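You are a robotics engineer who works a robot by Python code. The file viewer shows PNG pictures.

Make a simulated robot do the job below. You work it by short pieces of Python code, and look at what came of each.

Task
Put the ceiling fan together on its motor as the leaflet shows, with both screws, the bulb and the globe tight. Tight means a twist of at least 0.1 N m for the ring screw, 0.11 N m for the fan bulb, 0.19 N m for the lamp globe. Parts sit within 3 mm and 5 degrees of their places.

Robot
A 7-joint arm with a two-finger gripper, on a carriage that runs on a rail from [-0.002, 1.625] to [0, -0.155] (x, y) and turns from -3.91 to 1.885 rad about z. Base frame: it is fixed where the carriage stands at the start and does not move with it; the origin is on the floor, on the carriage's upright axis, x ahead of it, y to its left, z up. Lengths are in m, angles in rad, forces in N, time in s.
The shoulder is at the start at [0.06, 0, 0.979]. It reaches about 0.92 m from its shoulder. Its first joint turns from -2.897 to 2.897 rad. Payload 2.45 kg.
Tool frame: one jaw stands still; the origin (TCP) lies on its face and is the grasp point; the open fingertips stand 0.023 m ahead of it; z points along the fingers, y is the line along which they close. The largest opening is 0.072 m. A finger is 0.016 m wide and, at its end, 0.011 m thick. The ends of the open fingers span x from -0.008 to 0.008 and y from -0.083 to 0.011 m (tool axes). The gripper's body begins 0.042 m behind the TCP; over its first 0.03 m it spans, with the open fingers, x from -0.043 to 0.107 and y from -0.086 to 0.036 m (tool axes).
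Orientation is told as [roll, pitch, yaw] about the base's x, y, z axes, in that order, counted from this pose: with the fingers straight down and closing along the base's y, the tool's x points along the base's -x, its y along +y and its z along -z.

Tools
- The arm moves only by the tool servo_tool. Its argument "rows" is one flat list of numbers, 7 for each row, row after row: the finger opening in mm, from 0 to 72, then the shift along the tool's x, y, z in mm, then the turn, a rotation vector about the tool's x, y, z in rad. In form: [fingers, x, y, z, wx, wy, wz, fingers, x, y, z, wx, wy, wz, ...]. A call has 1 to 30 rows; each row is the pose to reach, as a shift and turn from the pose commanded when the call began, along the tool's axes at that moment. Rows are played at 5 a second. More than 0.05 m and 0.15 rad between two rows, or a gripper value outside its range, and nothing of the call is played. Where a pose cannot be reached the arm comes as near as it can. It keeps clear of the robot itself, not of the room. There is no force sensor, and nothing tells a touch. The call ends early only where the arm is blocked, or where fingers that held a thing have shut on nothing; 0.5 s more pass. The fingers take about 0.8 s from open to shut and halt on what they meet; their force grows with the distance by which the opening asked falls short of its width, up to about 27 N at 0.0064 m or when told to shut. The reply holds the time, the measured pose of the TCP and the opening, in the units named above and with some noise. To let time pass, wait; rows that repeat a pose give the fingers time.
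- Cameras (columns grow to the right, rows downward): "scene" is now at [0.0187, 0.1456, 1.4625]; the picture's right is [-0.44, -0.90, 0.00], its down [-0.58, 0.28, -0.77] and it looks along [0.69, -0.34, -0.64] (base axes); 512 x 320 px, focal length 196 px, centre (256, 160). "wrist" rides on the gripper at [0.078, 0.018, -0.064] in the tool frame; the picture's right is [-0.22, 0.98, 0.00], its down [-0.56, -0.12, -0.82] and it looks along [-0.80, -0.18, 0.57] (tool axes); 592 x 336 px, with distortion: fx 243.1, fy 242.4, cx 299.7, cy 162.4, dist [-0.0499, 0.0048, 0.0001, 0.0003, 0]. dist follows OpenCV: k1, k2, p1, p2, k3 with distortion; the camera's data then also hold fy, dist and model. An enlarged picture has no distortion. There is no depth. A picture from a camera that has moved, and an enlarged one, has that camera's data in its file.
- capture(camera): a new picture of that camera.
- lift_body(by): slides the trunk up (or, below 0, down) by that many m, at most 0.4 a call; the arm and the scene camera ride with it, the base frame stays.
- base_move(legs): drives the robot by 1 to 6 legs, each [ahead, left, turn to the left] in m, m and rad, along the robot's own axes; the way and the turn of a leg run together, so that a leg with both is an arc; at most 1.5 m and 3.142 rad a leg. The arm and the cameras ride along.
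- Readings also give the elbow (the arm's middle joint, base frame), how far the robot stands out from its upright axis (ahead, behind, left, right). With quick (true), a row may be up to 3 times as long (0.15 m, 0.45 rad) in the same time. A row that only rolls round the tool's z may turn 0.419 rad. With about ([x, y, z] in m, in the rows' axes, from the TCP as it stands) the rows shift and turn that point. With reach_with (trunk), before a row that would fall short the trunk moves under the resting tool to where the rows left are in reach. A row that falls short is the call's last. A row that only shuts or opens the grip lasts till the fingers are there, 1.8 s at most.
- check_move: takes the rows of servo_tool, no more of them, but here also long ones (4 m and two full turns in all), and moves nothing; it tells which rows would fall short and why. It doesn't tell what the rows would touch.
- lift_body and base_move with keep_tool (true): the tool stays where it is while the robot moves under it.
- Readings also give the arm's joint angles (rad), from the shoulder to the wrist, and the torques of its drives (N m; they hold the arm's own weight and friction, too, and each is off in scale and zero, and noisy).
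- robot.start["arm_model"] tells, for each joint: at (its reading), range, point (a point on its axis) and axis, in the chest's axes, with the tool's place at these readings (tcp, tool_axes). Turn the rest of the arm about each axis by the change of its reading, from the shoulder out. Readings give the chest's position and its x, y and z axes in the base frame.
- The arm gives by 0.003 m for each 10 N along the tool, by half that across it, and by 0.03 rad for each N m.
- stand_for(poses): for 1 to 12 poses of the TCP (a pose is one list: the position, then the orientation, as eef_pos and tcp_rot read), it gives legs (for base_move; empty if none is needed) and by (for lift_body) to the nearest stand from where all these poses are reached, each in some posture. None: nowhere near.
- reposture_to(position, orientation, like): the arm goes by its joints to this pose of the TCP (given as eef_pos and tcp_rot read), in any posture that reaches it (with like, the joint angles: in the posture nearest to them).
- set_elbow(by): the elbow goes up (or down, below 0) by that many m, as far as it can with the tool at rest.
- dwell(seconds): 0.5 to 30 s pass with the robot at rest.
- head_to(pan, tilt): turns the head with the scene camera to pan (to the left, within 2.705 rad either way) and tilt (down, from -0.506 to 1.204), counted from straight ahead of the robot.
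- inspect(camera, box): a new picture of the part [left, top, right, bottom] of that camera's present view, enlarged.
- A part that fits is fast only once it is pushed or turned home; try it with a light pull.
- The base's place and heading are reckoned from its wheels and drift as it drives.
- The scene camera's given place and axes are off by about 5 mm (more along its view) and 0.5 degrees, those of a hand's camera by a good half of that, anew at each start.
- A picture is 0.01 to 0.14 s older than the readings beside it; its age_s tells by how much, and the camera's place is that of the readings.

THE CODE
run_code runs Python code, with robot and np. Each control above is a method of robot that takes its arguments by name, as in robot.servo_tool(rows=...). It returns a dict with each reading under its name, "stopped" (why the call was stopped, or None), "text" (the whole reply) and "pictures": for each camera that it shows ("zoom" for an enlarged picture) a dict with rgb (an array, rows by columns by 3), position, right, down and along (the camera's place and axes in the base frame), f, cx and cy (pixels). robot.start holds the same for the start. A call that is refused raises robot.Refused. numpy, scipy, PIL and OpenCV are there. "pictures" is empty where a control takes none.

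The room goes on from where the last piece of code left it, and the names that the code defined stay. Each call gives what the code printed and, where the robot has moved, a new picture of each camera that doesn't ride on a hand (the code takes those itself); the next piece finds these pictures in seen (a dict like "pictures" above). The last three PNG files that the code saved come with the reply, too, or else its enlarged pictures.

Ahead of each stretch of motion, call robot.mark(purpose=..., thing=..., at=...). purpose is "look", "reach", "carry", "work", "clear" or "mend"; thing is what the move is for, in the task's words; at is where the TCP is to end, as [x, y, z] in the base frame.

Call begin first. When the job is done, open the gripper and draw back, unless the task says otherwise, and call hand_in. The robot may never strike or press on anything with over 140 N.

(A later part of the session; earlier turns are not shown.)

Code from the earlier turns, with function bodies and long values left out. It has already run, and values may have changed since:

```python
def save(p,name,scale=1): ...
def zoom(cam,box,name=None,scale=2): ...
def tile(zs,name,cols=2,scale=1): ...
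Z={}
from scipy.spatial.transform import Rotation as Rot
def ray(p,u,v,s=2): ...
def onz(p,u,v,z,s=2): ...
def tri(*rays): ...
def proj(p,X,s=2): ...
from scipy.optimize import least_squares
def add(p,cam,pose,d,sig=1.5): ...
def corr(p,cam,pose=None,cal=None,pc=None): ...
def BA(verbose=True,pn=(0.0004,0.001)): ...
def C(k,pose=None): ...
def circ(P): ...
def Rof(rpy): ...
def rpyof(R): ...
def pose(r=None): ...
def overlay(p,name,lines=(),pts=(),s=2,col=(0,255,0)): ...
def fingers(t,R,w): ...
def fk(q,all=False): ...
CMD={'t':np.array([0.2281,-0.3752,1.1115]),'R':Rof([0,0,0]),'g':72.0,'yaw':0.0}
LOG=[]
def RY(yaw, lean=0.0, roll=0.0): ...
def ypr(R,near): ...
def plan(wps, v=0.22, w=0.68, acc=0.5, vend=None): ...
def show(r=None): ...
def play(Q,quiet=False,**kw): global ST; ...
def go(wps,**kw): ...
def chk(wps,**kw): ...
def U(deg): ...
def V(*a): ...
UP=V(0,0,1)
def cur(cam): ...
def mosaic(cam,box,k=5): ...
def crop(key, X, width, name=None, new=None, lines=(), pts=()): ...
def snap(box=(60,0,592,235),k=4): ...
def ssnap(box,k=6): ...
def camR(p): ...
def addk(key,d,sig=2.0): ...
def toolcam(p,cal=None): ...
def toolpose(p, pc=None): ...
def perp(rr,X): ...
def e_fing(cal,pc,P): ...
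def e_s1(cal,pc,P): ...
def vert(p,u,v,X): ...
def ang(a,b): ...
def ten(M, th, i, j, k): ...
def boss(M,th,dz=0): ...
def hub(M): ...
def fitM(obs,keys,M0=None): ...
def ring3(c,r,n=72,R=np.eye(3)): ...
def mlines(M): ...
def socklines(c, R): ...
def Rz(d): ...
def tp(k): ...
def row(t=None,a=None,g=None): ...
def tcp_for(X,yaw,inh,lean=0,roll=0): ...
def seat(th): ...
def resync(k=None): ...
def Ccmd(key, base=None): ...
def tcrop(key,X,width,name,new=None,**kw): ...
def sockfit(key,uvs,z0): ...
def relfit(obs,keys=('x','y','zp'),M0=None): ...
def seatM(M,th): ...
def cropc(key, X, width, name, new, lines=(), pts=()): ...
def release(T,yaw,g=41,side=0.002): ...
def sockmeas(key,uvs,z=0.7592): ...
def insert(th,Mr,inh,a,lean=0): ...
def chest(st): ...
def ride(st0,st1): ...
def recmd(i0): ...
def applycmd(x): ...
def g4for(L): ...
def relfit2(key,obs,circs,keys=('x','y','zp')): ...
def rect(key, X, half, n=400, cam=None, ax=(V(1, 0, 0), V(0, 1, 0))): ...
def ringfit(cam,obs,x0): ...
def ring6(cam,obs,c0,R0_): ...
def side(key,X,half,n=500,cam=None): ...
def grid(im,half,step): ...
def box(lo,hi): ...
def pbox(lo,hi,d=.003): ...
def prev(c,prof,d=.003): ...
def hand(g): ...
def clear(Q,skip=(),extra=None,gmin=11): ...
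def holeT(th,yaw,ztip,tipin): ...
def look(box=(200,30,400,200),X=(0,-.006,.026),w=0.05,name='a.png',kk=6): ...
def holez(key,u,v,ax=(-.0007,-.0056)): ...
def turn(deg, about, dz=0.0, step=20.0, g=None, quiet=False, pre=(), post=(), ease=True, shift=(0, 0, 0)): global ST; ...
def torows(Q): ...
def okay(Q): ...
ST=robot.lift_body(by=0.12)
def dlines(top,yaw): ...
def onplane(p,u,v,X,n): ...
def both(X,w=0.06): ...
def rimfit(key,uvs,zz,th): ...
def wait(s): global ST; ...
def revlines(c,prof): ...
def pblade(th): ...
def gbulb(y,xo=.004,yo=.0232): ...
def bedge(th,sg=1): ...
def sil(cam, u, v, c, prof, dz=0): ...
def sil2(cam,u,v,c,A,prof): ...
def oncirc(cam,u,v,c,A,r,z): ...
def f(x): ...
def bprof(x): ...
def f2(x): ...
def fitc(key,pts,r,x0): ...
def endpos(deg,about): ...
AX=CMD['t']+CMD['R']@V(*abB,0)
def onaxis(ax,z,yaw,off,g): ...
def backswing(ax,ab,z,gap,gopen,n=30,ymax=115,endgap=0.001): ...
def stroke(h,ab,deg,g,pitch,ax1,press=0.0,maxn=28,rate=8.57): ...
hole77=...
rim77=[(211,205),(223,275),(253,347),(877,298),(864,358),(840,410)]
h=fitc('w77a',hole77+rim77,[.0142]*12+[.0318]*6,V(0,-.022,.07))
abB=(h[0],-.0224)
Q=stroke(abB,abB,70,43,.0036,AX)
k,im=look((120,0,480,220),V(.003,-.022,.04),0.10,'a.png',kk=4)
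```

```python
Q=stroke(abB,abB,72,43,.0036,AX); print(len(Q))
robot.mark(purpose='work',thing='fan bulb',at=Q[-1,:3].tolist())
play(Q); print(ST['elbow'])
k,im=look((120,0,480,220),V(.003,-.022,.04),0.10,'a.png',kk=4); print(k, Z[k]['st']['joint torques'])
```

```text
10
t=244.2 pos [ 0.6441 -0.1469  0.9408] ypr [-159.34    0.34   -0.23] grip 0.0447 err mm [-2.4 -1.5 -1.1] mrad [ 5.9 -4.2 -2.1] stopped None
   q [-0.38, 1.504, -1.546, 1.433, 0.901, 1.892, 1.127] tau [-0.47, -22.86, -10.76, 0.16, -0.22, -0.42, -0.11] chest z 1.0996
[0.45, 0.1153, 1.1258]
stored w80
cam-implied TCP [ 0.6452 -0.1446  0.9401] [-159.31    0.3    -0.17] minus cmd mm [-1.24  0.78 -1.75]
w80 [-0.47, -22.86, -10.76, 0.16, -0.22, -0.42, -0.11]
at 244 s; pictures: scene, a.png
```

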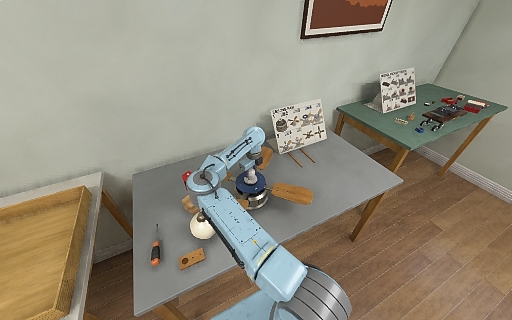

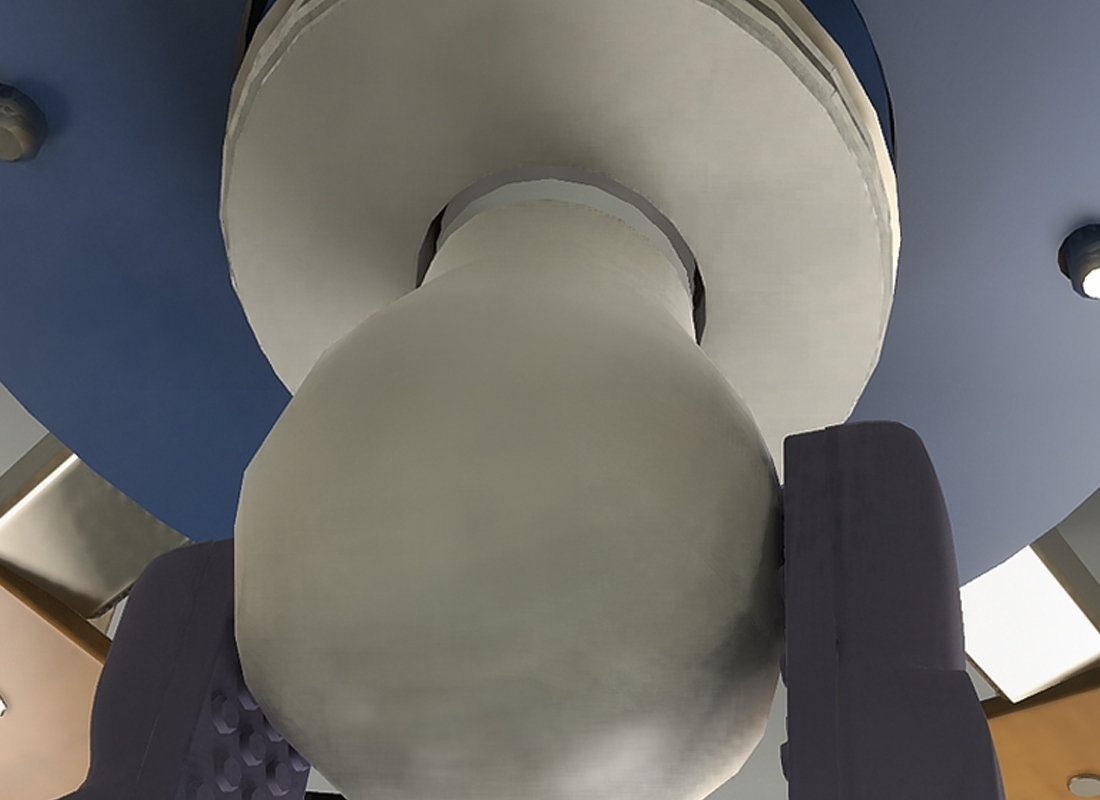

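```python
Q=backswing(AX,abB,CMD['t'][2],.005,55)
robot.mark(purpose='reach',thing='fan bulb',at=Q[-1,:3].tolist())
play(Q); print(ST['elbow'])
k,im=look((120,0,480,220),V(.003,-.022,.04),0.10,'a.png',kk=4); print(k, Z[k]['st']['joint torques'])
```

```text
t=250.8 pos [ 0.6194 -0.1167  0.9407] ypr [72.36  0.06  0.  ] grip 0.0551 err mm [ 0.8 -2.  -1.2] mrad [-1.   0.3  3.4] stopped None
   q [-0.201, 0.953, -0.668, 1.583, 0.452, 1.014, -2.274] tau [-0.18, -23.51, -6.4, -6.19, 0.13, -0.33, -0.07] chest z 1.0996
[0.4073, 0.0447, 1.3096]
stored w81
cam-implied TCP [ 0.6185 -0.1154  0.9394] [72.21  0.12 -0.1 ] minus cmd mm [-0.11 -0.69 -2.51]
w81 [-0.18, -23.51, -6.4, -6.19, 0.13, -0.33, -0.07]
at 251 s; pictures: scene, a.png
```

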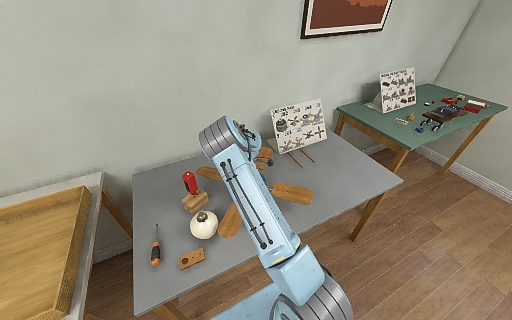

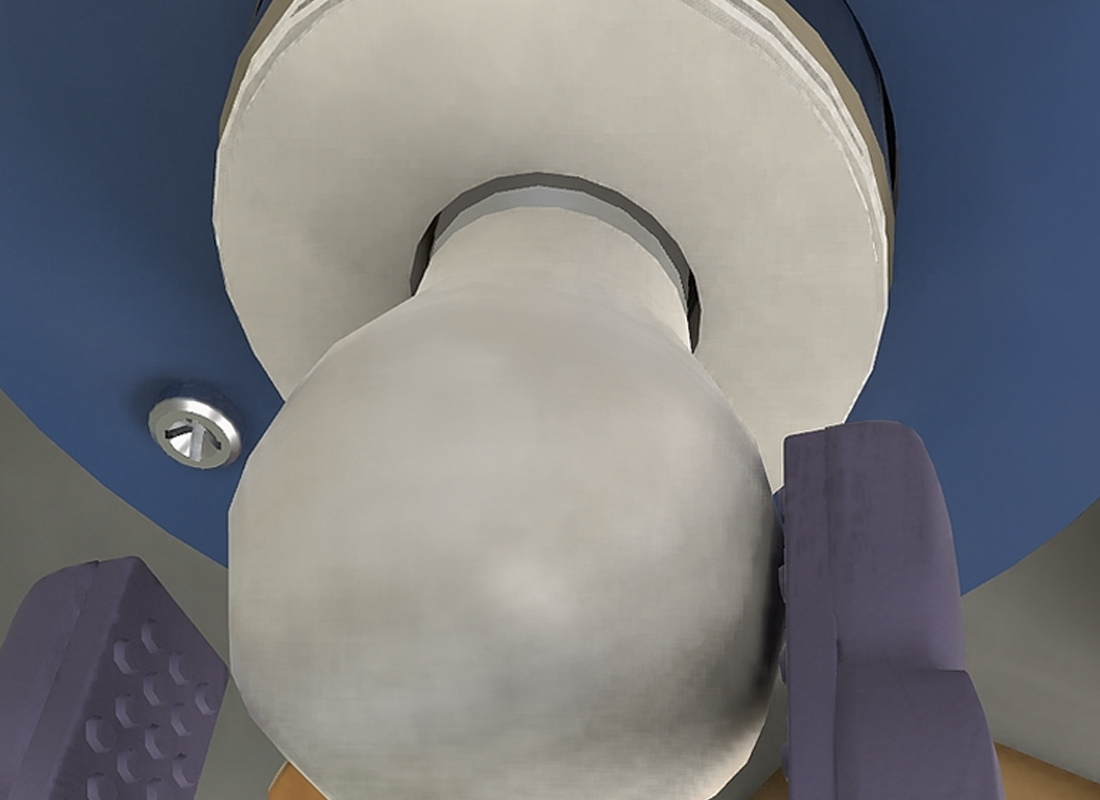

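```python
hole81=[(537,171),(581,175),(622,193),(657,221),(683,256),(698,294),(701,328),(500,177),(463,194),(434,223),(416,257),(411,292)]
rim81=[(213,220),(225,290),(255,362),(888,310),(876,372),(851,426)]
h=fitc('w81a',hole81+rim81,[.0142]*12+[.0318]*6,V(0,-.022,.07))
abB=(h[0],-.0224)
Q=stroke(h,abB,90,43,.0036,AX); print(len(Q))
robot.mark(purpose='work',thing='fan bulb',at=Q[-1,:3].tolist())
play(Q); print(ST['elbow'])
k,im=look((120,0,480,220),V(.003,-.022,.04),0.10,'a.png',kk=4); print(k, Z[k]['st']['joint torques'])
```

```text
[  2.27 -22.65  54.15] [ 0.2   0.29  0.07 -0.19 -0.38 -0.4  -0.34  0.1  -0.01 -0.21 -0.18 -0.13  0.18 -0.08 -0.19  0.18  0.19  0.23]
14
t=254.2 pos [ 0.6473 -0.1032  0.939 ] ypr [-18.28  -0.23   0.06] grip 0.0443 err mm [-2.  -0.1 -2. ] mrad [-0.3 -4.1 -7.8] stopped None
   q [-0.374, 1.187, -1.07, 1.459, 0.709, 1.367, -0.949] tau [-0.05, -24.35, -10.97, -5.91, 0.31, -0.62, -0.15] chest z 1.0994
[0.427, 0.1064, 1.2336]
stored w82
cam-implied TCP [ 0.6484 -0.1037  0.9395] [-18.24  -0.2    0.12] minus cmd mm [-0.9  -0.52 -1.45]
w82 [-0.05, -24.35, -10.97, -5.91, 0.31, -0.62, -0.15]
at 254 s; pictures: scene, a.png
```

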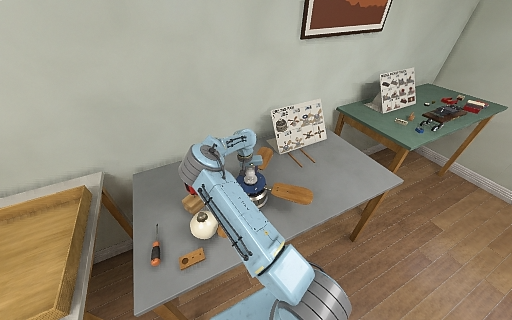

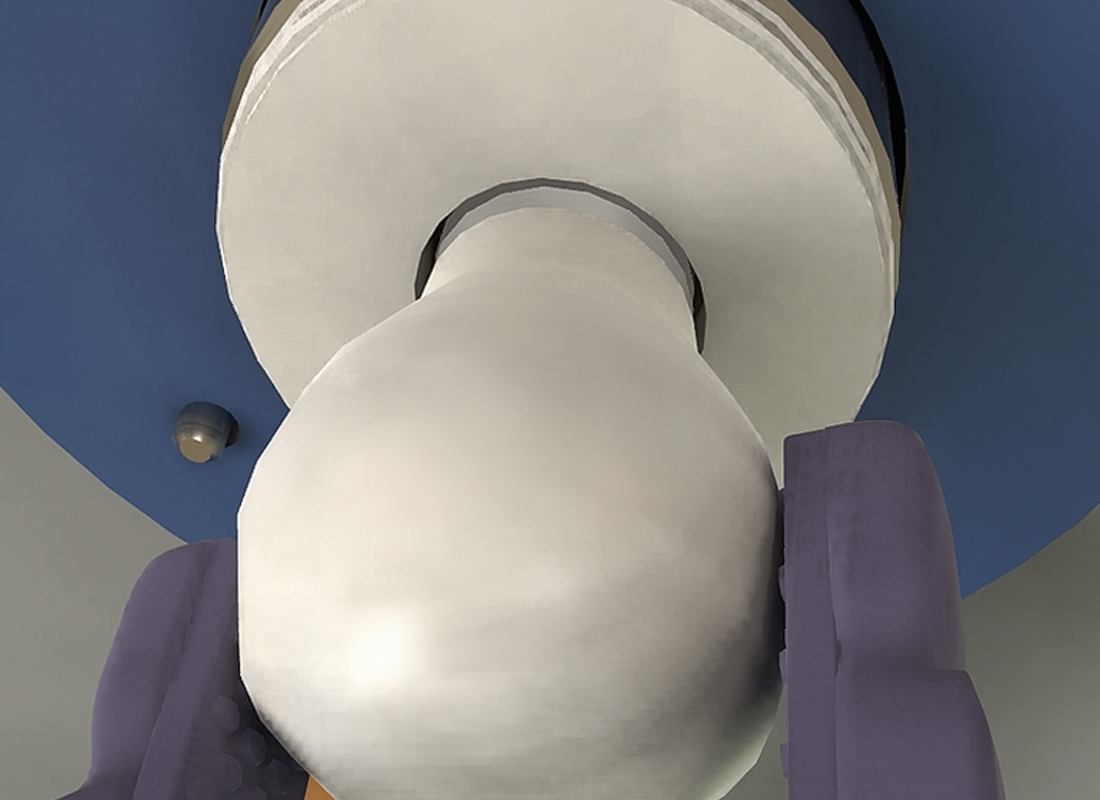

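```python
AM=robot.start['arm_model']
def frames(q):
    Rr=np.eye(3);tt=np.zeros(3);P=[];A=[];Rs=[]
    for i in range(7):
        a=np.array(AM['axis'][i],float);a/=np.linalg.norm(a);pp=np.array(AM['point'][i])
        P.append(Rr@pp+tt);A.append(Rr@a)
        Ri=Rot.from_rotvec(a*(q[i]-AM['at'][i])).as_matrix()
        tt=Rr@(pp-Ri@pp)+tt;Rr=Rr@Ri;Rs.append(Rr)
    return np.array(P),np.array(A),Rs,Rr@np.array(AM['tcp'])+tt,Rr@np.array(AM['tool_axes']).T
def greg(q):
    P,A,Rs,_,_=frames(q); Y=np.zeros((7,21))
    for j in range(7):
        for i in range(j,7):
            Y[j,3*i:3*i+3]=np.cross(V(0,0,9.81),A[j])@Rs[i]
    return Y
Yg=np.array([greg(r['joint angles']) for r,c in LOG]); Tg=np.array([r['joint torques'] for r,c in LOG])
sig=V(.25,.4,.3,.25,.08,.08,.03)
def resg(x):
    return np.r_[(((Yg@x[:21])*(1+x[28:35])+x[21:28]-Tg)/sig).ravel(),x[:21]/3,x[28:35]/.04]
sg=least_squares(resg,np.zeros(35)); sg=least_squares(resg,sg.x,loss='cauchy',f_scale=1.0); XG=sg.x
E=Tg-((Yg@XG[:21])*(1+XG[28:])+XG[21:28])
print('zero',XG[21:28].round(3),'scale',XG[28:].round(3)); print('mad',(np.median(np.abs(E),0)*1.48).round(3))
def wrench(r,Xt,tau=None):
    q=r['joint angles']; P,A,Rs,t,R=frames(q); p=t+R@np.array(Xt)
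    e=(np.array(r['joint torques'] if tau is None else tau)-XG[21:28])/(1+XG[28:])-greg(q)@XG[:21]
    J=np.c_[np.cross(A,p-P)@R,A@R]
    Wm=np.r_[J/sig[:,None],np.diag([0,0,0,1/.3,1/.3,0])]
    w=np.linalg.lstsq(Wm,np.r_[e/sig,np.zeros(6)],rcond=None)[0]; sd=np.sqrt(np.diag(np.linalg.inv(Wm.T@Wm)))
    return w,sd
for r,c in LOG[-15:]:
    w,sd=wrench(r,(.003,-.0224,.015)); print(round(c['yaw']),c['g'],w.round(2),sd[-1].round(3))
```

```text
zero [-0.476  0.989  0.795 -0.229 -0.02   0.03  -0.053] scale [-0.    -0.062  0.021  0.001 -0.014  0.018 -0.003]
mad [0.355 0.708 0.353 0.481 0.069 0.167 0.033]
-143 40.5 [ 0.3  -0.39 -1.01 -0.1  -0.07 -0.02] 0.031
20 40.5 [-0.76 -0.33  1.39 -0.07  0.1   0.05] 0.035
100 40.5 [-0.32  0.91 -0.78  0.21  0.18  0.04] 0.033
100 40.5 [ 0.09  0.16  1.65  0.17  0.02 -0.01] 0.033
100 40.5 [-0.77  1.35  7.96  0.03 -0.09  0.04] 0.033
-80 40.5 [-1.18  2.79  2.43  0.09  0.01  0.03] 0.031
-160 40.5 [ 0.28  0.68  2.08 -0.   -0.06  0.06] 0.034
71 55.0 [-0.28 -0.02 -0.16  0.04  0.07  0.03] 0.032
-159 43.0 [ 0.4   1.07 -0.87  0.15 -0.05  0.03] 0.034
73 55.0 [ 0.5  -0.76  0.38 -0.25 -0.05 -0.03] 0.032
-17 43.0 [ 4.62  0.4   1.48 -0.01 -0.33 -0.01] 0.038
-87 43.0 [-0.48 -1.12  2.98  0.09  0.21  0.07] 0.031
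-159 43.0 [-2.39 -1.04  3.54 -0.57  0.28 -0.  ] 0.034
72 55.0 [ 0.69 -0.11  0.16  0.11 -0.05 -0.03] 0.032
-18 43.0 [-4.74 -0.31 -0.5  -0.09  0.07  0.01] 0.038
at 254 s; pictures: none, as the robot has not moved
```

```python
def tw(r=None,X=None):
    w,sd=wrench(r or ST,X if X is not None else (abB[0],abB[1],.015)); print('   force',w[:3].round(1),'moment',w[3:].round(3)); return w
Q=stroke(abB,abB,70,43,.0036,AX); print(len(Q))
robot.mark(purpose='work',thing='fan bulb',at=Q[-1,:3].tolist())
play(Q); tw()
k,im=look((120,0,480,220),V(.003,-.022,.04),0.10,'a.png',kk=4); print(k, Z[k]['st']['joint torques'])
```

```text
10
t=256.6 pos [ 0.6635 -0.1249  0.9394] ypr [-87.83   0.     0.29] grip 0.0443 err mm [ 0.7  0.3 -0.9] mrad [ 0.2 -5.  -0.1] stopped None
   q [-0.377, 1.367, -1.328, 1.375, 0.827, 1.648, 0.094] tau [-0.64, -25.44, -12.14, -3.25, 0.18, -0.2, -0.03] chest z 1.0995
   force [-0.4  2.2 -1.6] moment [-0.094 -0.102  0.028]
stored w83
cam-implied TCP [ 0.6625 -0.126   0.9385] [-87.99   0.08   0.18] minus cmd mm [-0.34 -0.79 -1.75]
w83 [-0.64, -25.44, -12.14, -3.25, 0.18, -0.2, -0.03]
at 257 s; pictures: scene, a.png
```

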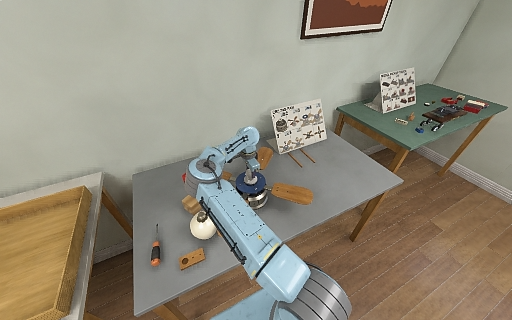

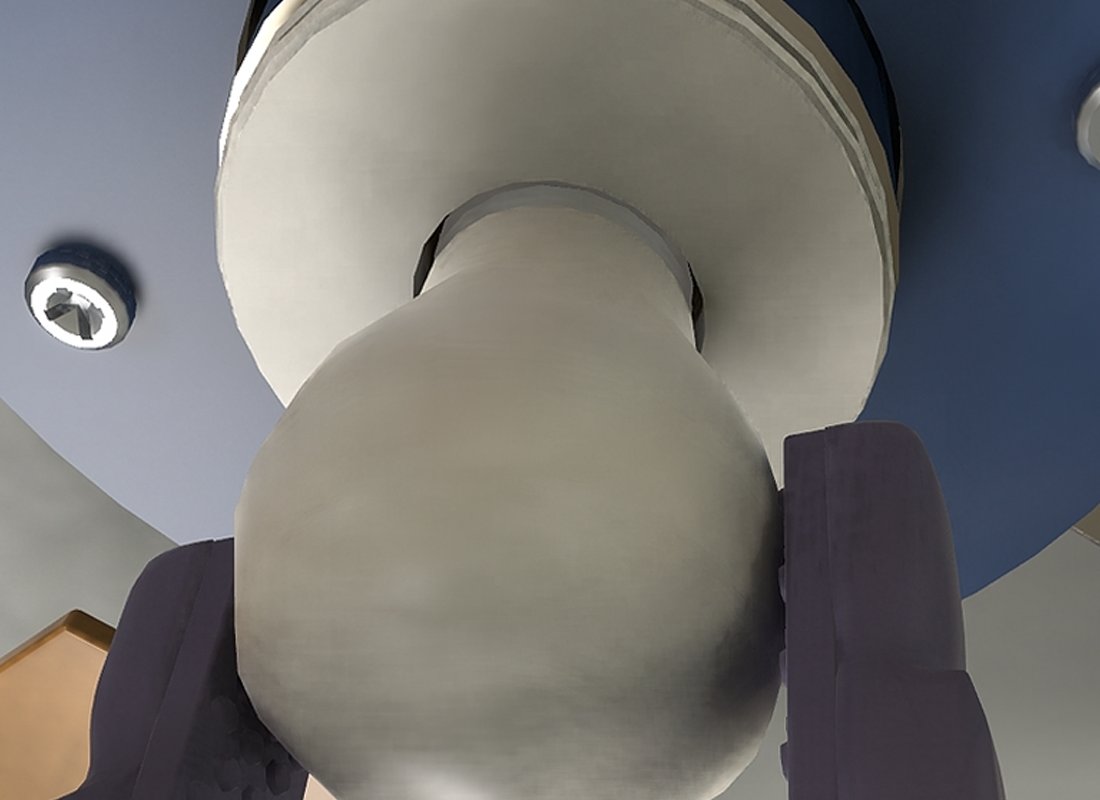

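```python
Q=stroke(abB,abB,70,43,.0036,AX); print(len(Q))
robot.mark(purpose='work',thing='fan bulb',at=Q[-1,:3].tolist())
play(Q); tw()
k,im=look((120,0,480,220),V(.003,-.022,.04),0.10,'a.png',kk=4); print(k, Z[k]['st']['joint torques'])
```

```text
10
t=259.0 pos [ 0.6467 -0.1456  0.9377] ypr [-157.62    0.17    0.23] grip 0.0443 err mm [ 0.  -0.2 -1.9] mrad [-2.6 -4.3  3.6] stopped None
   q [-0.382, 1.52, -1.557, 1.433, 0.913, 1.897, 1.098] tau [-0.83, -25.16, -12.46, -0.68, 0.22, 0.08, -0.02] chest z 1.0996
   force [ 0.4 -0.3 -1.4] moment [-0.246  0.141  0.024]
stored w84
cam-implied TCP [ 0.6458 -0.1458  0.9388] [-157.65    0.27    0.1 ] minus cmd mm [-0.84 -0.44 -0.79]
w84 [-0.83, -25.16, -12.46, -0.68, 0.22, 0.08, -0.02]
at 259 s; pictures: scene, a.png
```

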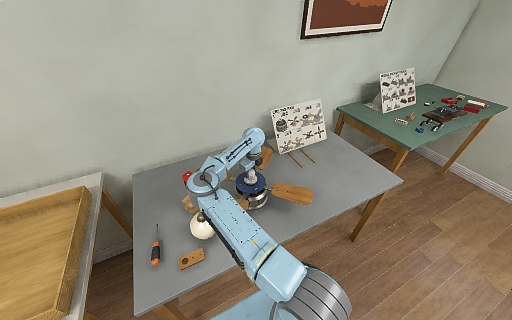

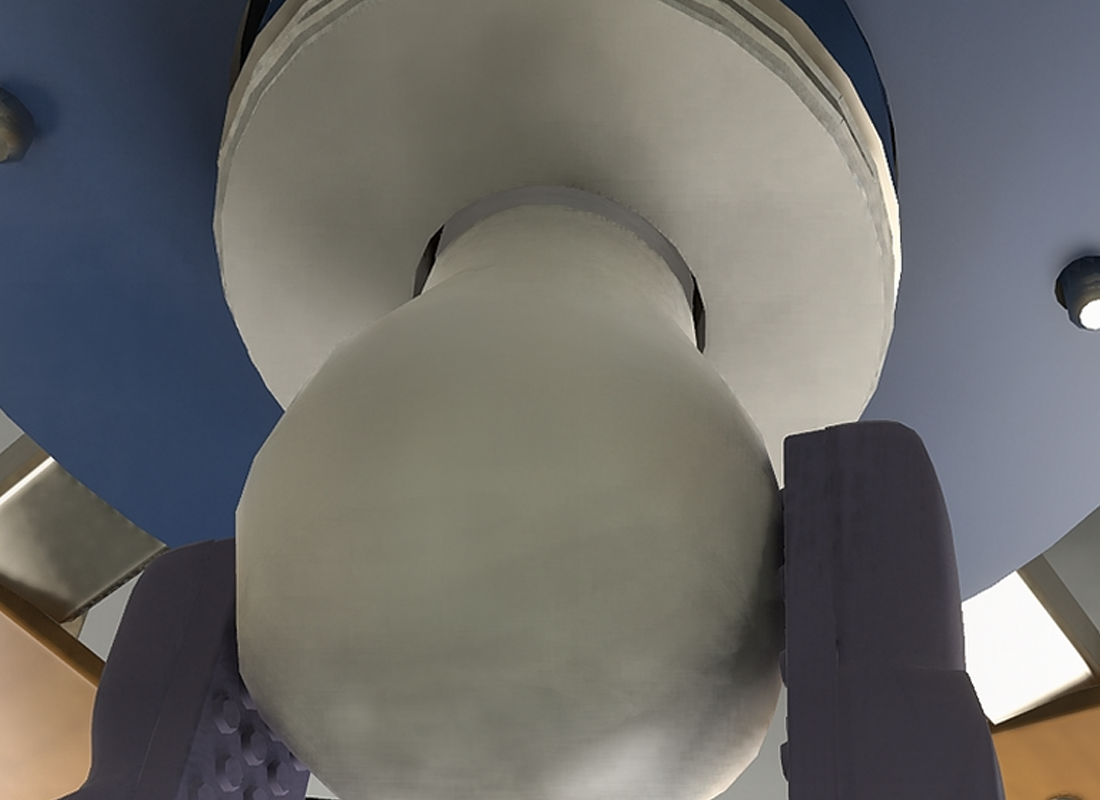

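```python
Q=backswing(AX,abB,CMD['t'][2],.005,55)
robot.mark(purpose='reach',thing='fan bulb',at=Q[-1,:3].tolist())
play(Q); tw()
abB=(.002,-.0224)
Q=stroke((.002,-.0231),abB,100,43,.0036,AX,press=.0006); print(len(Q))
robot.mark(purpose='work',thing='fan bulb',at=Q[-1,:3].tolist())
play(Q); tw()
k,im=look((120,0,480,220),V(.003,-.022,.04),0.10,'a.png',kk=4); print(k, Z[k]['st']['joint torques'])
```

```text
t=265.7 pos [ 0.6193 -0.1148  0.9383] ypr [73.8  -0.11 -0.11] grip 0.0549 err mm [ 0.8  0.2 -1.3] mrad [ 1.4 -2.5  4.1] stopped None
   q [-0.202, 0.956, -0.672, 1.585, 0.463, 1.012, -2.307] tau [-0.49, -24.37, -6.41, -6.27, 0.15, -0.28, 0.01] chest z 1.0989
   force [ 0.1  0.8 -1.4] moment [0.197 0.083 0.06 ]
15
t=269.5 pos [ 0.6523 -0.1063  0.9366] ypr [-26.64  -0.06   0.11] grip 0.0438 err mm [ 0.2 -1.7 -1.4] mrad [ 1.3 -1.8 -3.5] stopped None
   q [-0.375, 1.213, -1.1, 1.442, 0.728, 1.398, -0.82] tau [-0.92, -22.89, -9.38, -4.02, -0.11, 0.18, -0.04] chest z 1.0997
   force [0.7 0.5 1.5] moment [-0.015  0.198 -0.001]
stored w85
cam-implied TCP [ 0.6511 -0.1059  0.9373] [-26.68  -0.13   0.04] minus cmd mm [-0.97 -1.29 -0.72]
w85 [-0.92, -22.89, -9.38, -4.02, -0.11, 0.18, -0.04]
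at 269 s; pictures: scene, a.png
```

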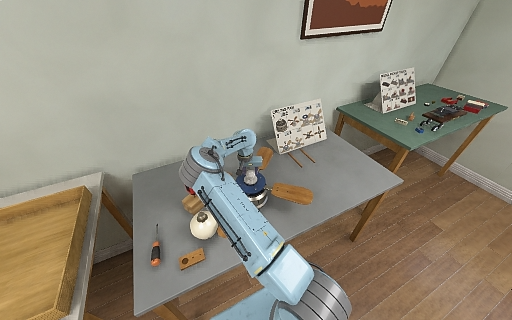

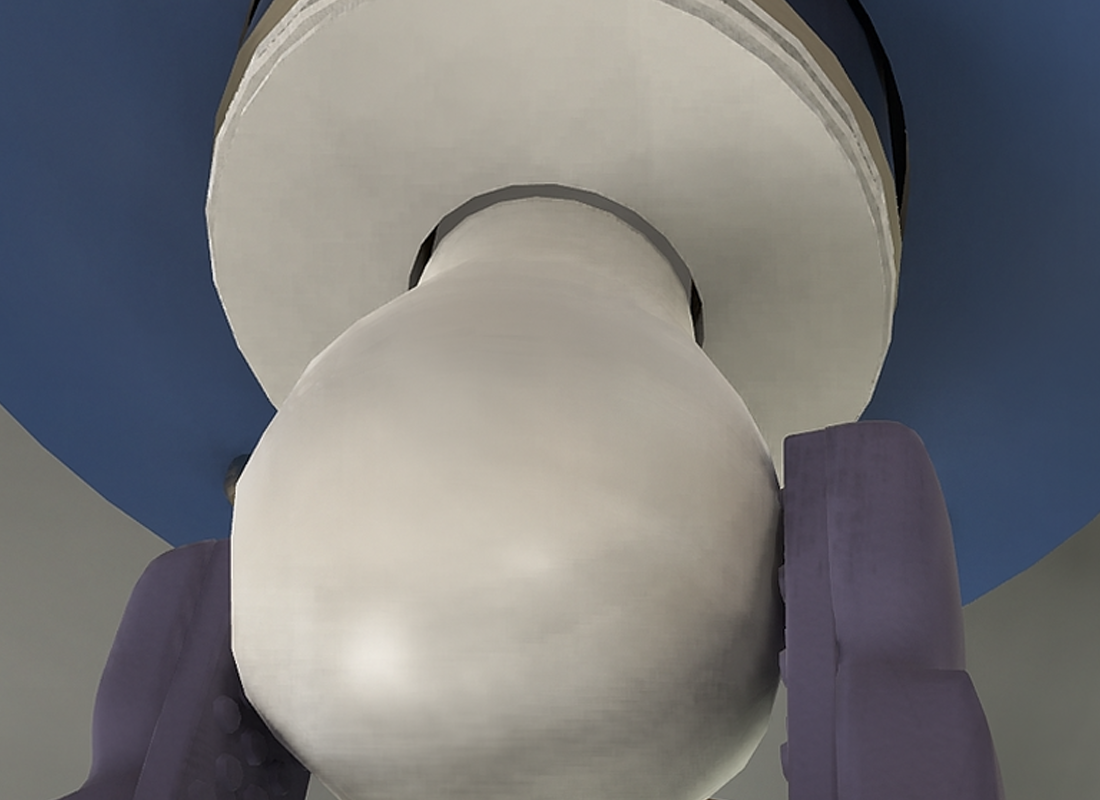

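```python
Q=stroke(abB,abB,60,43,.0036,AX); print(len(Q))
robot.mark(purpose='work',thing='fan bulb',at=Q[-1,:3].tolist())
play(Q); tw()
k,im=look((120,0,480,220),V(.003,-.022,.04),0.10,'a.png',kk=4); print(k, Z[k]['st']['joint torques'])
```

```text
9
t=271.5 pos [ 0.6613 -0.1249  0.9353] ypr [-86.     0.06  -0.06] grip 0.0445 err mm [-1.5 -0.5 -2.1] mrad [0.9 1.1 7.7] stopped None
   q [-0.377, 1.375, -1.333, 1.372, 0.829, 1.653, 0.061] tau [-0.5, -25.09, -11.54, -2.8, 0.04, -0.05, 0.07] chest z 1.0995
   force [-0.2  1.2 -0.7] moment [-0.017 -0.046  0.125]
stored w86
cam-implied TCP [ 0.6614 -0.1247  0.9363] [-86.07  -0.01  -0.1 ] minus cmd mm [-1.41 -0.28 -1.04]
w86 [-0.5, -25.09, -11.54, -2.8, 0.04, -0.05, 0.07]
at 272 s; pictures: scene, a.png
```

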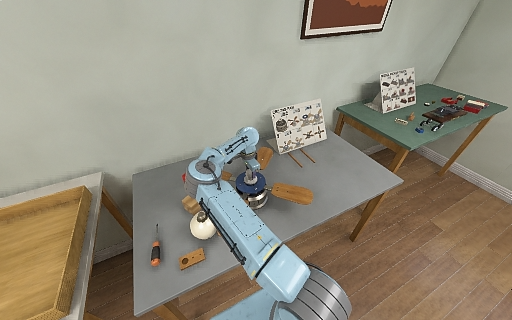

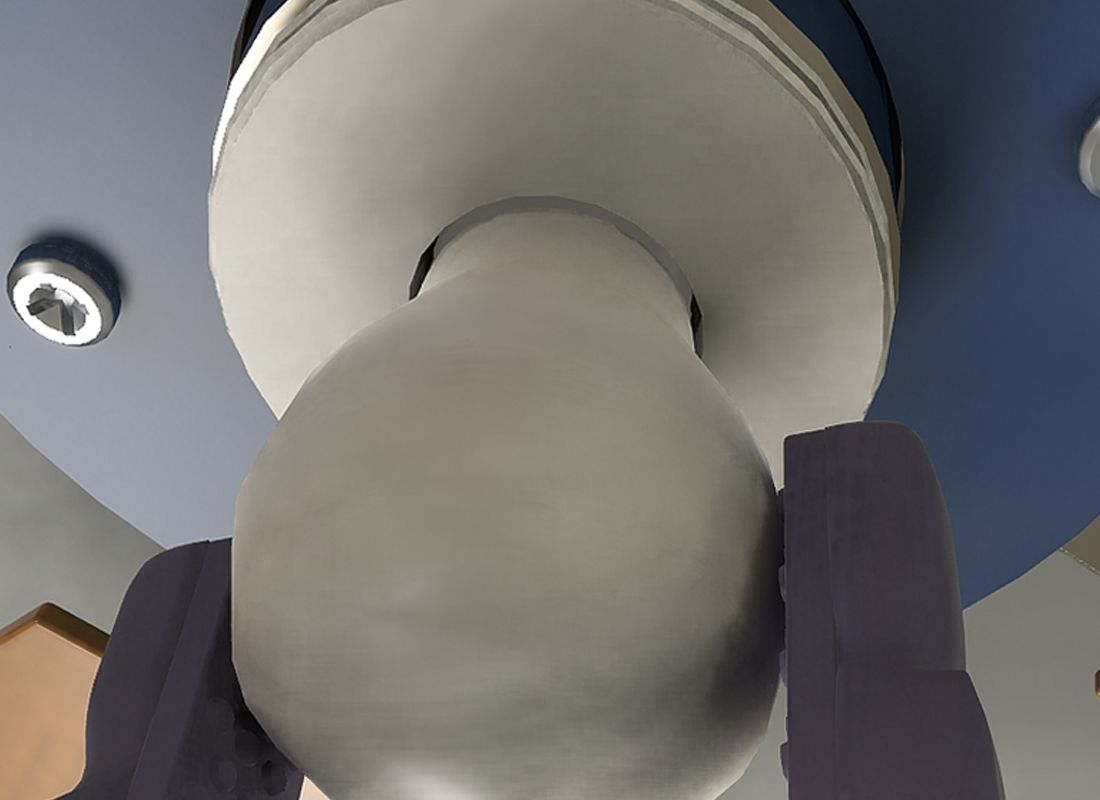

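```python
robot.mark(purpose='work',thing='fan bulb',at=endpos(3,abB))
turn(1.0,abB,g=40,pre=(40,)); tw()
r=robot.capture(camera='wrist'); print(r['joint torques'],r['time'])
```

```text
t=272.4 pos [ 0.6609 -0.1251  0.9352] ypr [-86.46  -0.11  -0.11] grip 0.044 err mm [-1.9 -0.3 -2.2] mrad [-2.1  1.9 17.1] stopped None
   q [-0.379, 1.375, -1.333, 1.374, 0.829, 1.653, 0.068] tau [-0.32, -23.79, -9.92, -2.64, 0.07, 0.39, 0.29] chest z 1.0995
   allow [3.491, -4.363]
   force [0.1 1.5 2.2] moment [0.288 0.235 0.338]
Traceback (most recent call last):
  File "code131", line 3, in <module>
    r=robot.capture(camera='wrist'); print(r['joint torques'],r['time'])
                                           ~^^^^^^^^^^^^^^^^^
KeyError: 'joint torques'
at 272 s; pictures: scene
```

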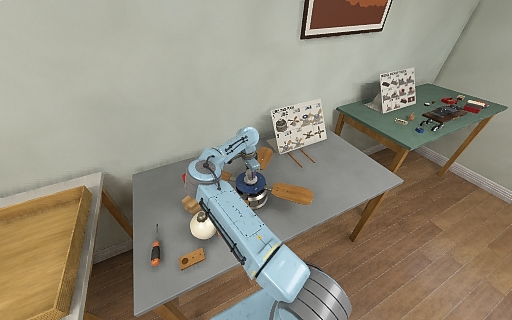

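```python
wait(0.5); tw()
k,im=look((120,0,480,220),V(.003,-.022,.04),0.10,'a.png',kk=4)
zoom('scene',(170,150,290,250),'b.png')
```

```text
t 272.9 z 0.9352 fk z 0.9359 yaw -86.46 q7 0.068 tau [-0.6, -23.82, -10.24, -1.87, 0.07, 0.39, 0.35]
   force [ 1.1 -0.8  1.9] moment [-0.118  0.044  0.383]
stored w87
cam-implied TCP [ 0.6614 -0.1254  0.9367] [-86.55   0.05  -0.08] minus cmd mm [-1.34 -0.61 -0.73]
at 273 s; pictures: scene, a.png, b.png
```

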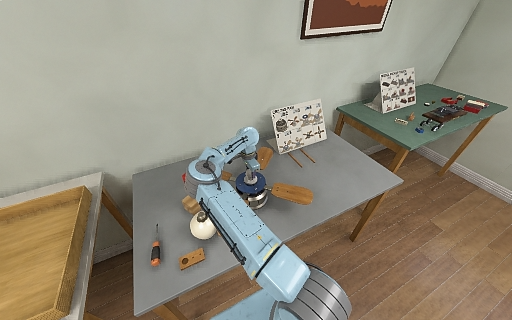

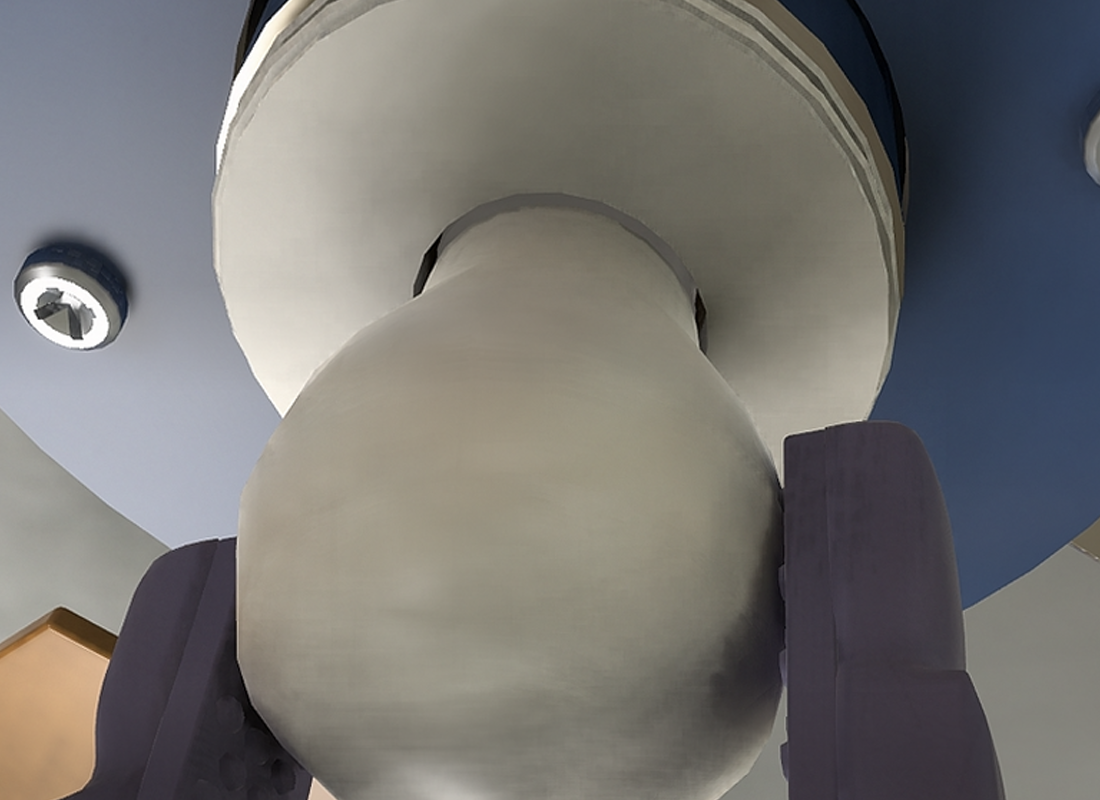

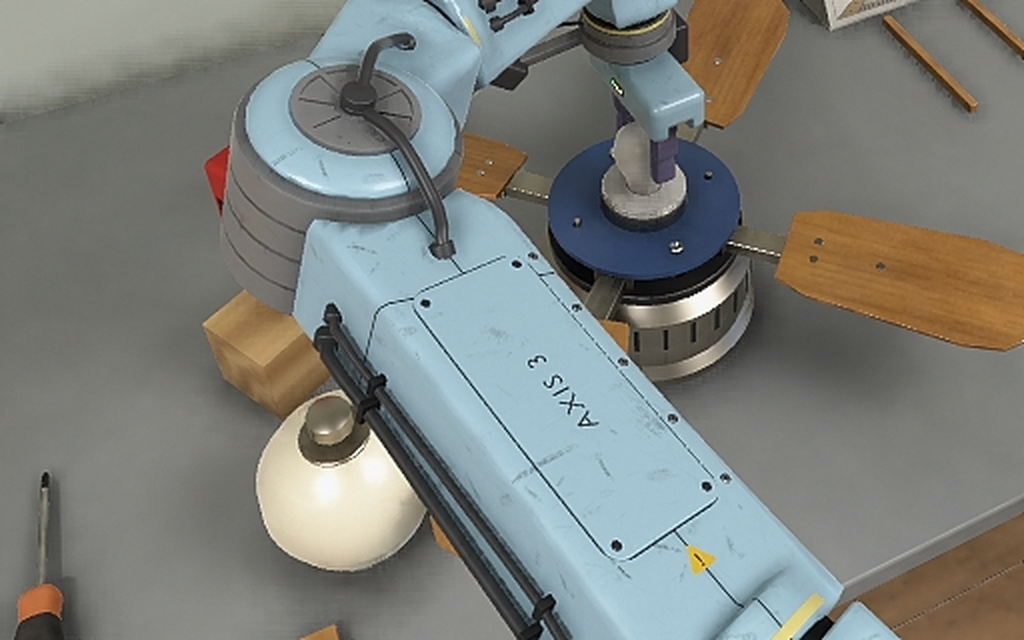

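```python
kfull=snap((0,0,592,336),3); print(kfull)
save(cur('wrist'),'a.png',2)
GK=V(.550,.149,.872); yG=0
t0=CMD['t'].copy(); t1=t0+CMD['R']@V(0,.005,0)
tH=onaxis(GK,0.915,yG,(0,-.0225),0)[:3]
Q0=[row(t0,CMD['yaw'],55)]
sv=dict(CMD); CMD['g']=55
Q1=plan([(t1+UP*.004,CMD['yaw'],55),(t1+UP*.042,CMD['yaw']+8,55),(onaxis(V(.585,.04,0),1.0,-42,(0,-.0225),0)[:3],-42,50),(tH+UP*.03,yG-6,45),(tH,yG,45)],v=0.2)
CMD.update(sv)
Q=np.r_[Q0,Q1]; print(len(Q),clear(Q,skip=('bulb',)),okay(Q)); print(Q[:9])
```

```text
stored w88
w88
16 rows: every row is in reach
16 {'motor': 30, 'globe': 20} True
[[  0.6628  -0.1248   0.9374 -87.44     0.       0.      55.    ]
 [  0.6678  -0.1245   0.9429 -87.3836   0.       0.      55.    ]
 [  0.6678  -0.1245   0.9658 -83.6645   0.       0.      55.    ]
 [  0.6666  -0.1211   0.983  -76.5145   0.       0.      54.9156]
 [  0.6561  -0.0925   0.9901 -68.9722   0.       0.      54.1905]
 [  0.6429  -0.0562   0.9943 -62.4378   0.       0.      53.2515]
 [  0.6294  -0.0199   0.9971 -56.4396   0.       0.      52.2797]
 [  0.6158   0.0164   0.999  -50.2861   0.       0.      51.2612]
 [  0.602    0.052    1.     -43.1753   0.       0.      50.1636]]
at 273 s; pictures: scene, a.png
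```

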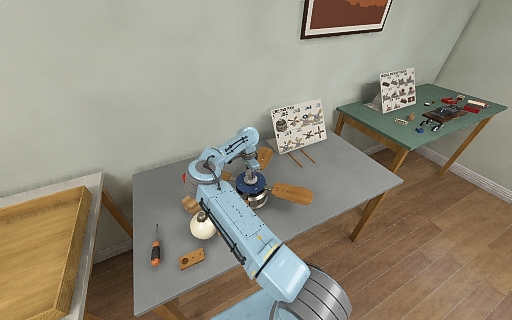

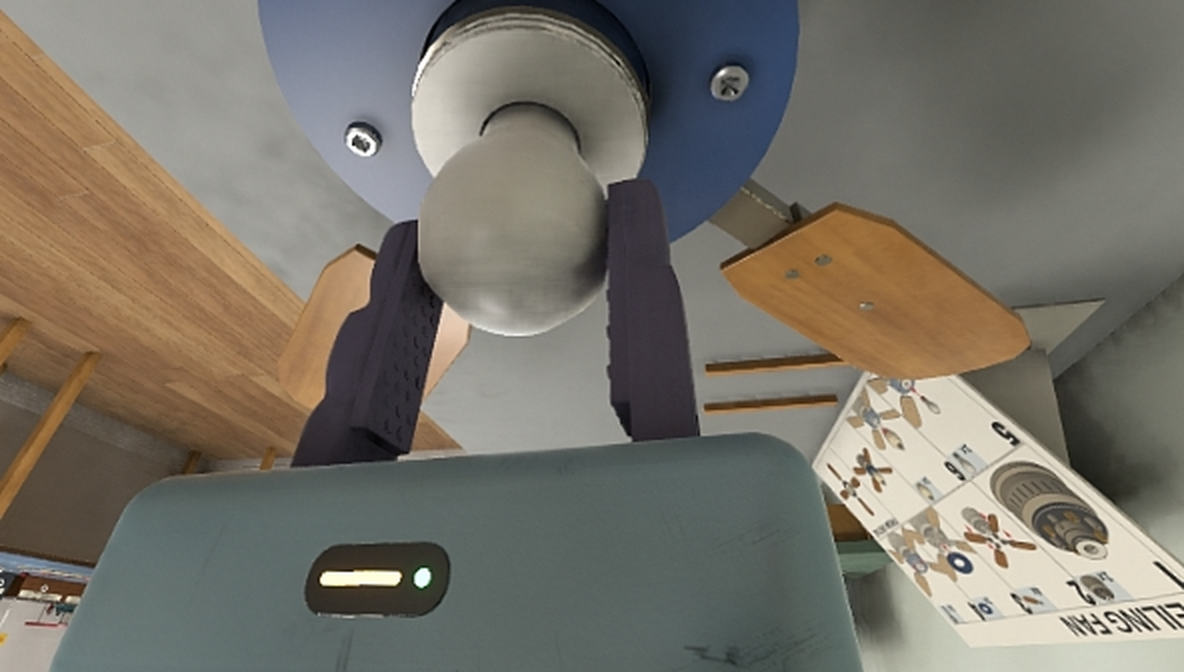

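```python
robot.mark(purpose='reach',thing='lamp globe',at=tH.tolist())
play(Q); print(ST['elbow']); tw()
k,im=look((120,0,480,220),V(0,-.022,.06),0.10,'a.png',kk=4)
save(cur('wrist'),'b.png',2)
ks=ssnap((170,150,290,250)); print(ks); crop(ks,V(.60,0.01,.86),0.5,'c.png');
```

```text
t=276.7 pos [0.5493 0.1698 0.9115] ypr [ 0.34 -0.23 -0.11] grip 0.0465 err mm [-0.7 -1.7 -3.5] mrad [-2. -4.  6.] stopped None
   q [-0.991, 1.14, -1.058, 1.796, 0.874, 1.189, -0.911] tau [-0.28, -22.57, -9.75, -3.92, -0.03, -0.27, -0.04] chest z 1.0996
[0.2922, 0.2964, 1.2518]
   force [-0.4  0.  -1.8] moment [-0.044 -0.033  0.018]
stored w89
cam-implied TCP [0.5486 0.1704 0.9114] [ 0.33 -0.12 -0.09] minus cmd mm [-1.36 -1.14 -3.61]
stored s16
s16
at 277 s; pictures: scene, a.png, b.png, c.png
```

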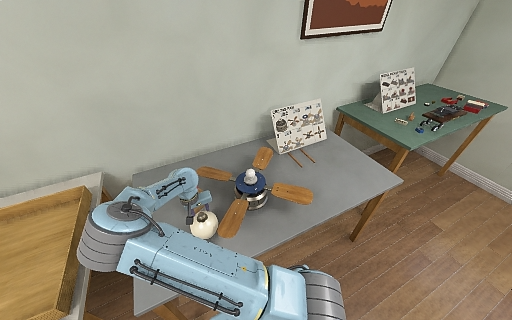

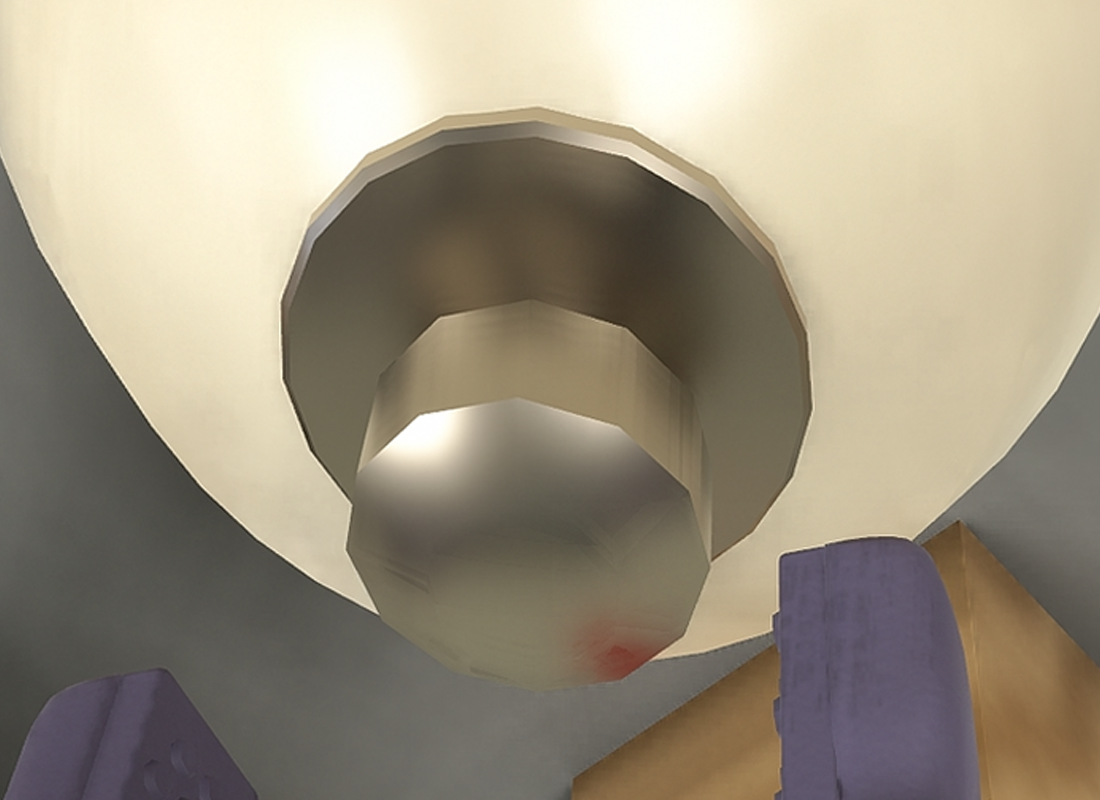

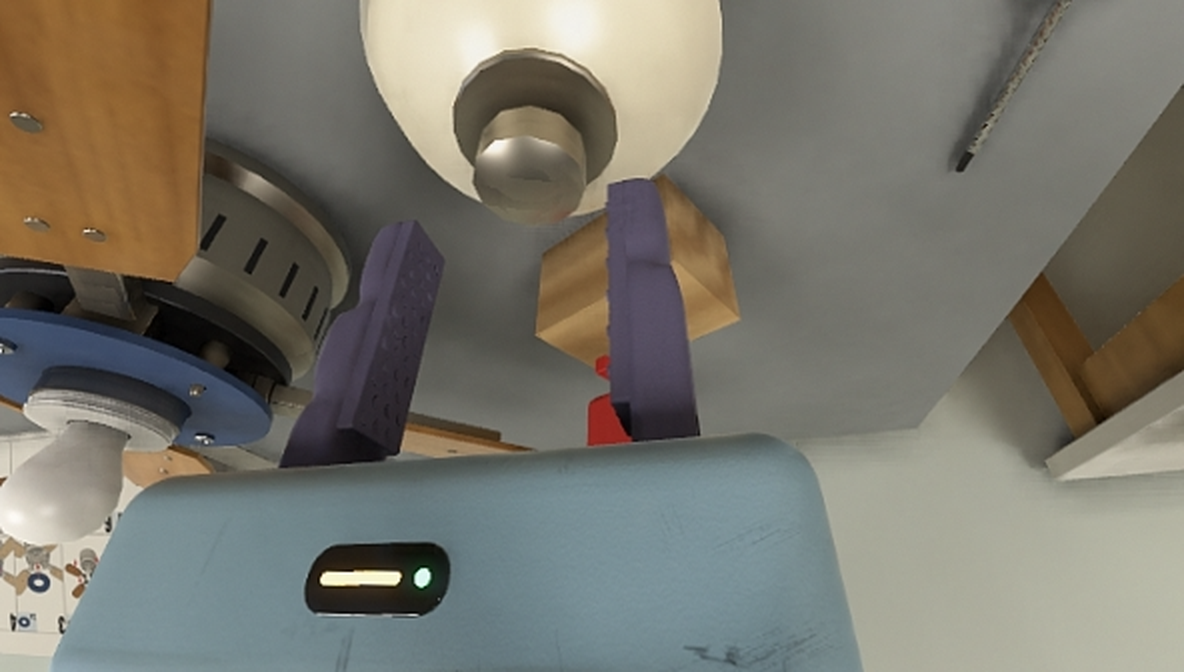

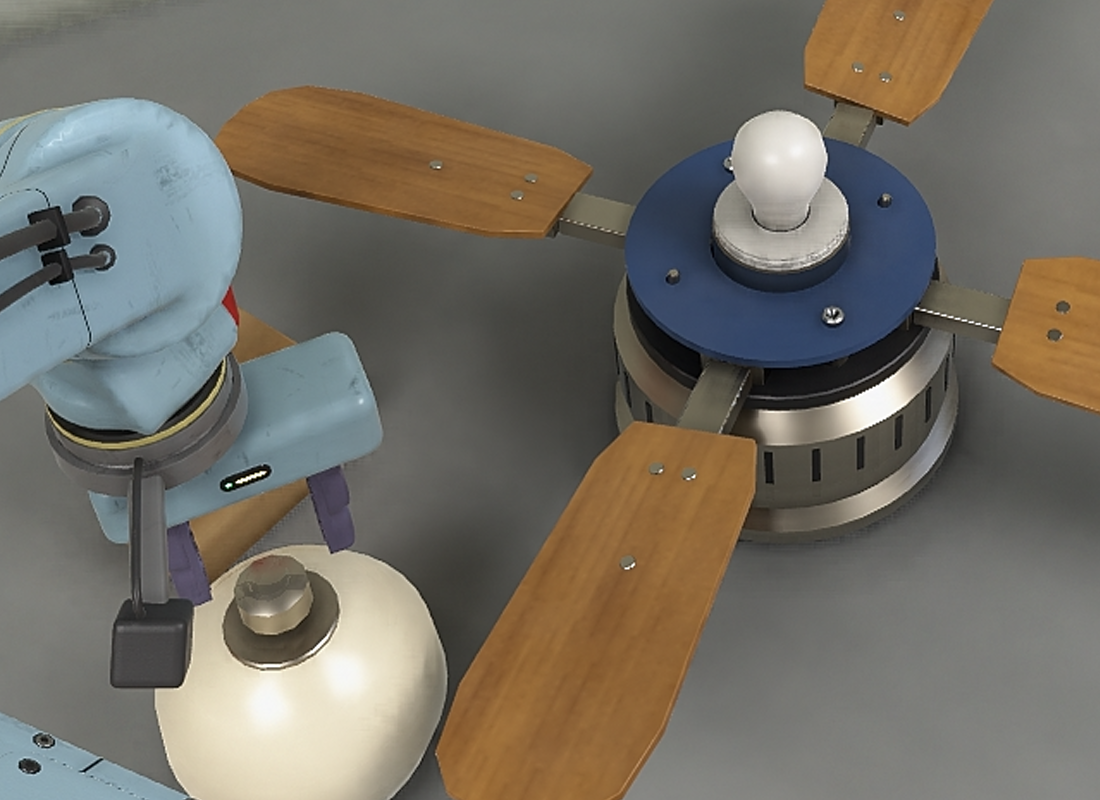

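```python
ks=ssnap((180,195,230,245)); print(ks)
top=[(519,398),(617,425),(689,489),(709,566),(686,634),(621,680),(536,691),(447,670),(380,617),(347,548),(358,471),(422,414)]
c=C('w89a'); L=[]
for z in (.864,.868,.872):
    P=np.array([onz(c,u,v,z) for u,v in top]); m=P.mean(0); print(z,m,np.linalg.norm(P-m,axis=1).round(4),(np.degrees(np.arctan2(*(P-m)[:,1::-1].T))%30).round(1)); L.append(np.r_[P,P[:1]])
crop(ks,V(.55,.149,.86),0.08,'a.png',ks+'a'); crop(ks,V(.55,.149,.86),0.08,'b.png',ks+'a',lines=L);
```

```text
stored s17
s17
0.864 [0.5558 0.1449 0.864 ] [0.0162 0.0163 0.0165 0.0163 0.0166 0.0166 0.0164 0.0167 0.0163 0.0162 0.0163 0.0162] [13.6 14.3 14.2 14.3 14.7 13.8 13.4 12.6 12.9 14.1 13.6 13.4]
0.868 [0.5528 0.1463 0.868 ] [0.0156 0.0157 0.0159 0.0157 0.016  0.016  0.0159 0.0161 0.0158 0.0156 0.0157 0.0157] [13.6 14.3 14.2 14.3 14.7 13.8 13.4 12.6 12.9 14.1 13.6 13.4]
0.872 [0.5498 0.1477 0.872 ] [0.015  0.0151 0.0153 0.0151 0.0154 0.0154 0.0153 0.0155 0.0152 0.015  0.0151 0.0151] [13.6 14.3 14.2 14.3 14.7 13.8 13.4 12.6 12.9 14.1 13.6 13.4]
at 277 s; pictures: a.png, b.png
```

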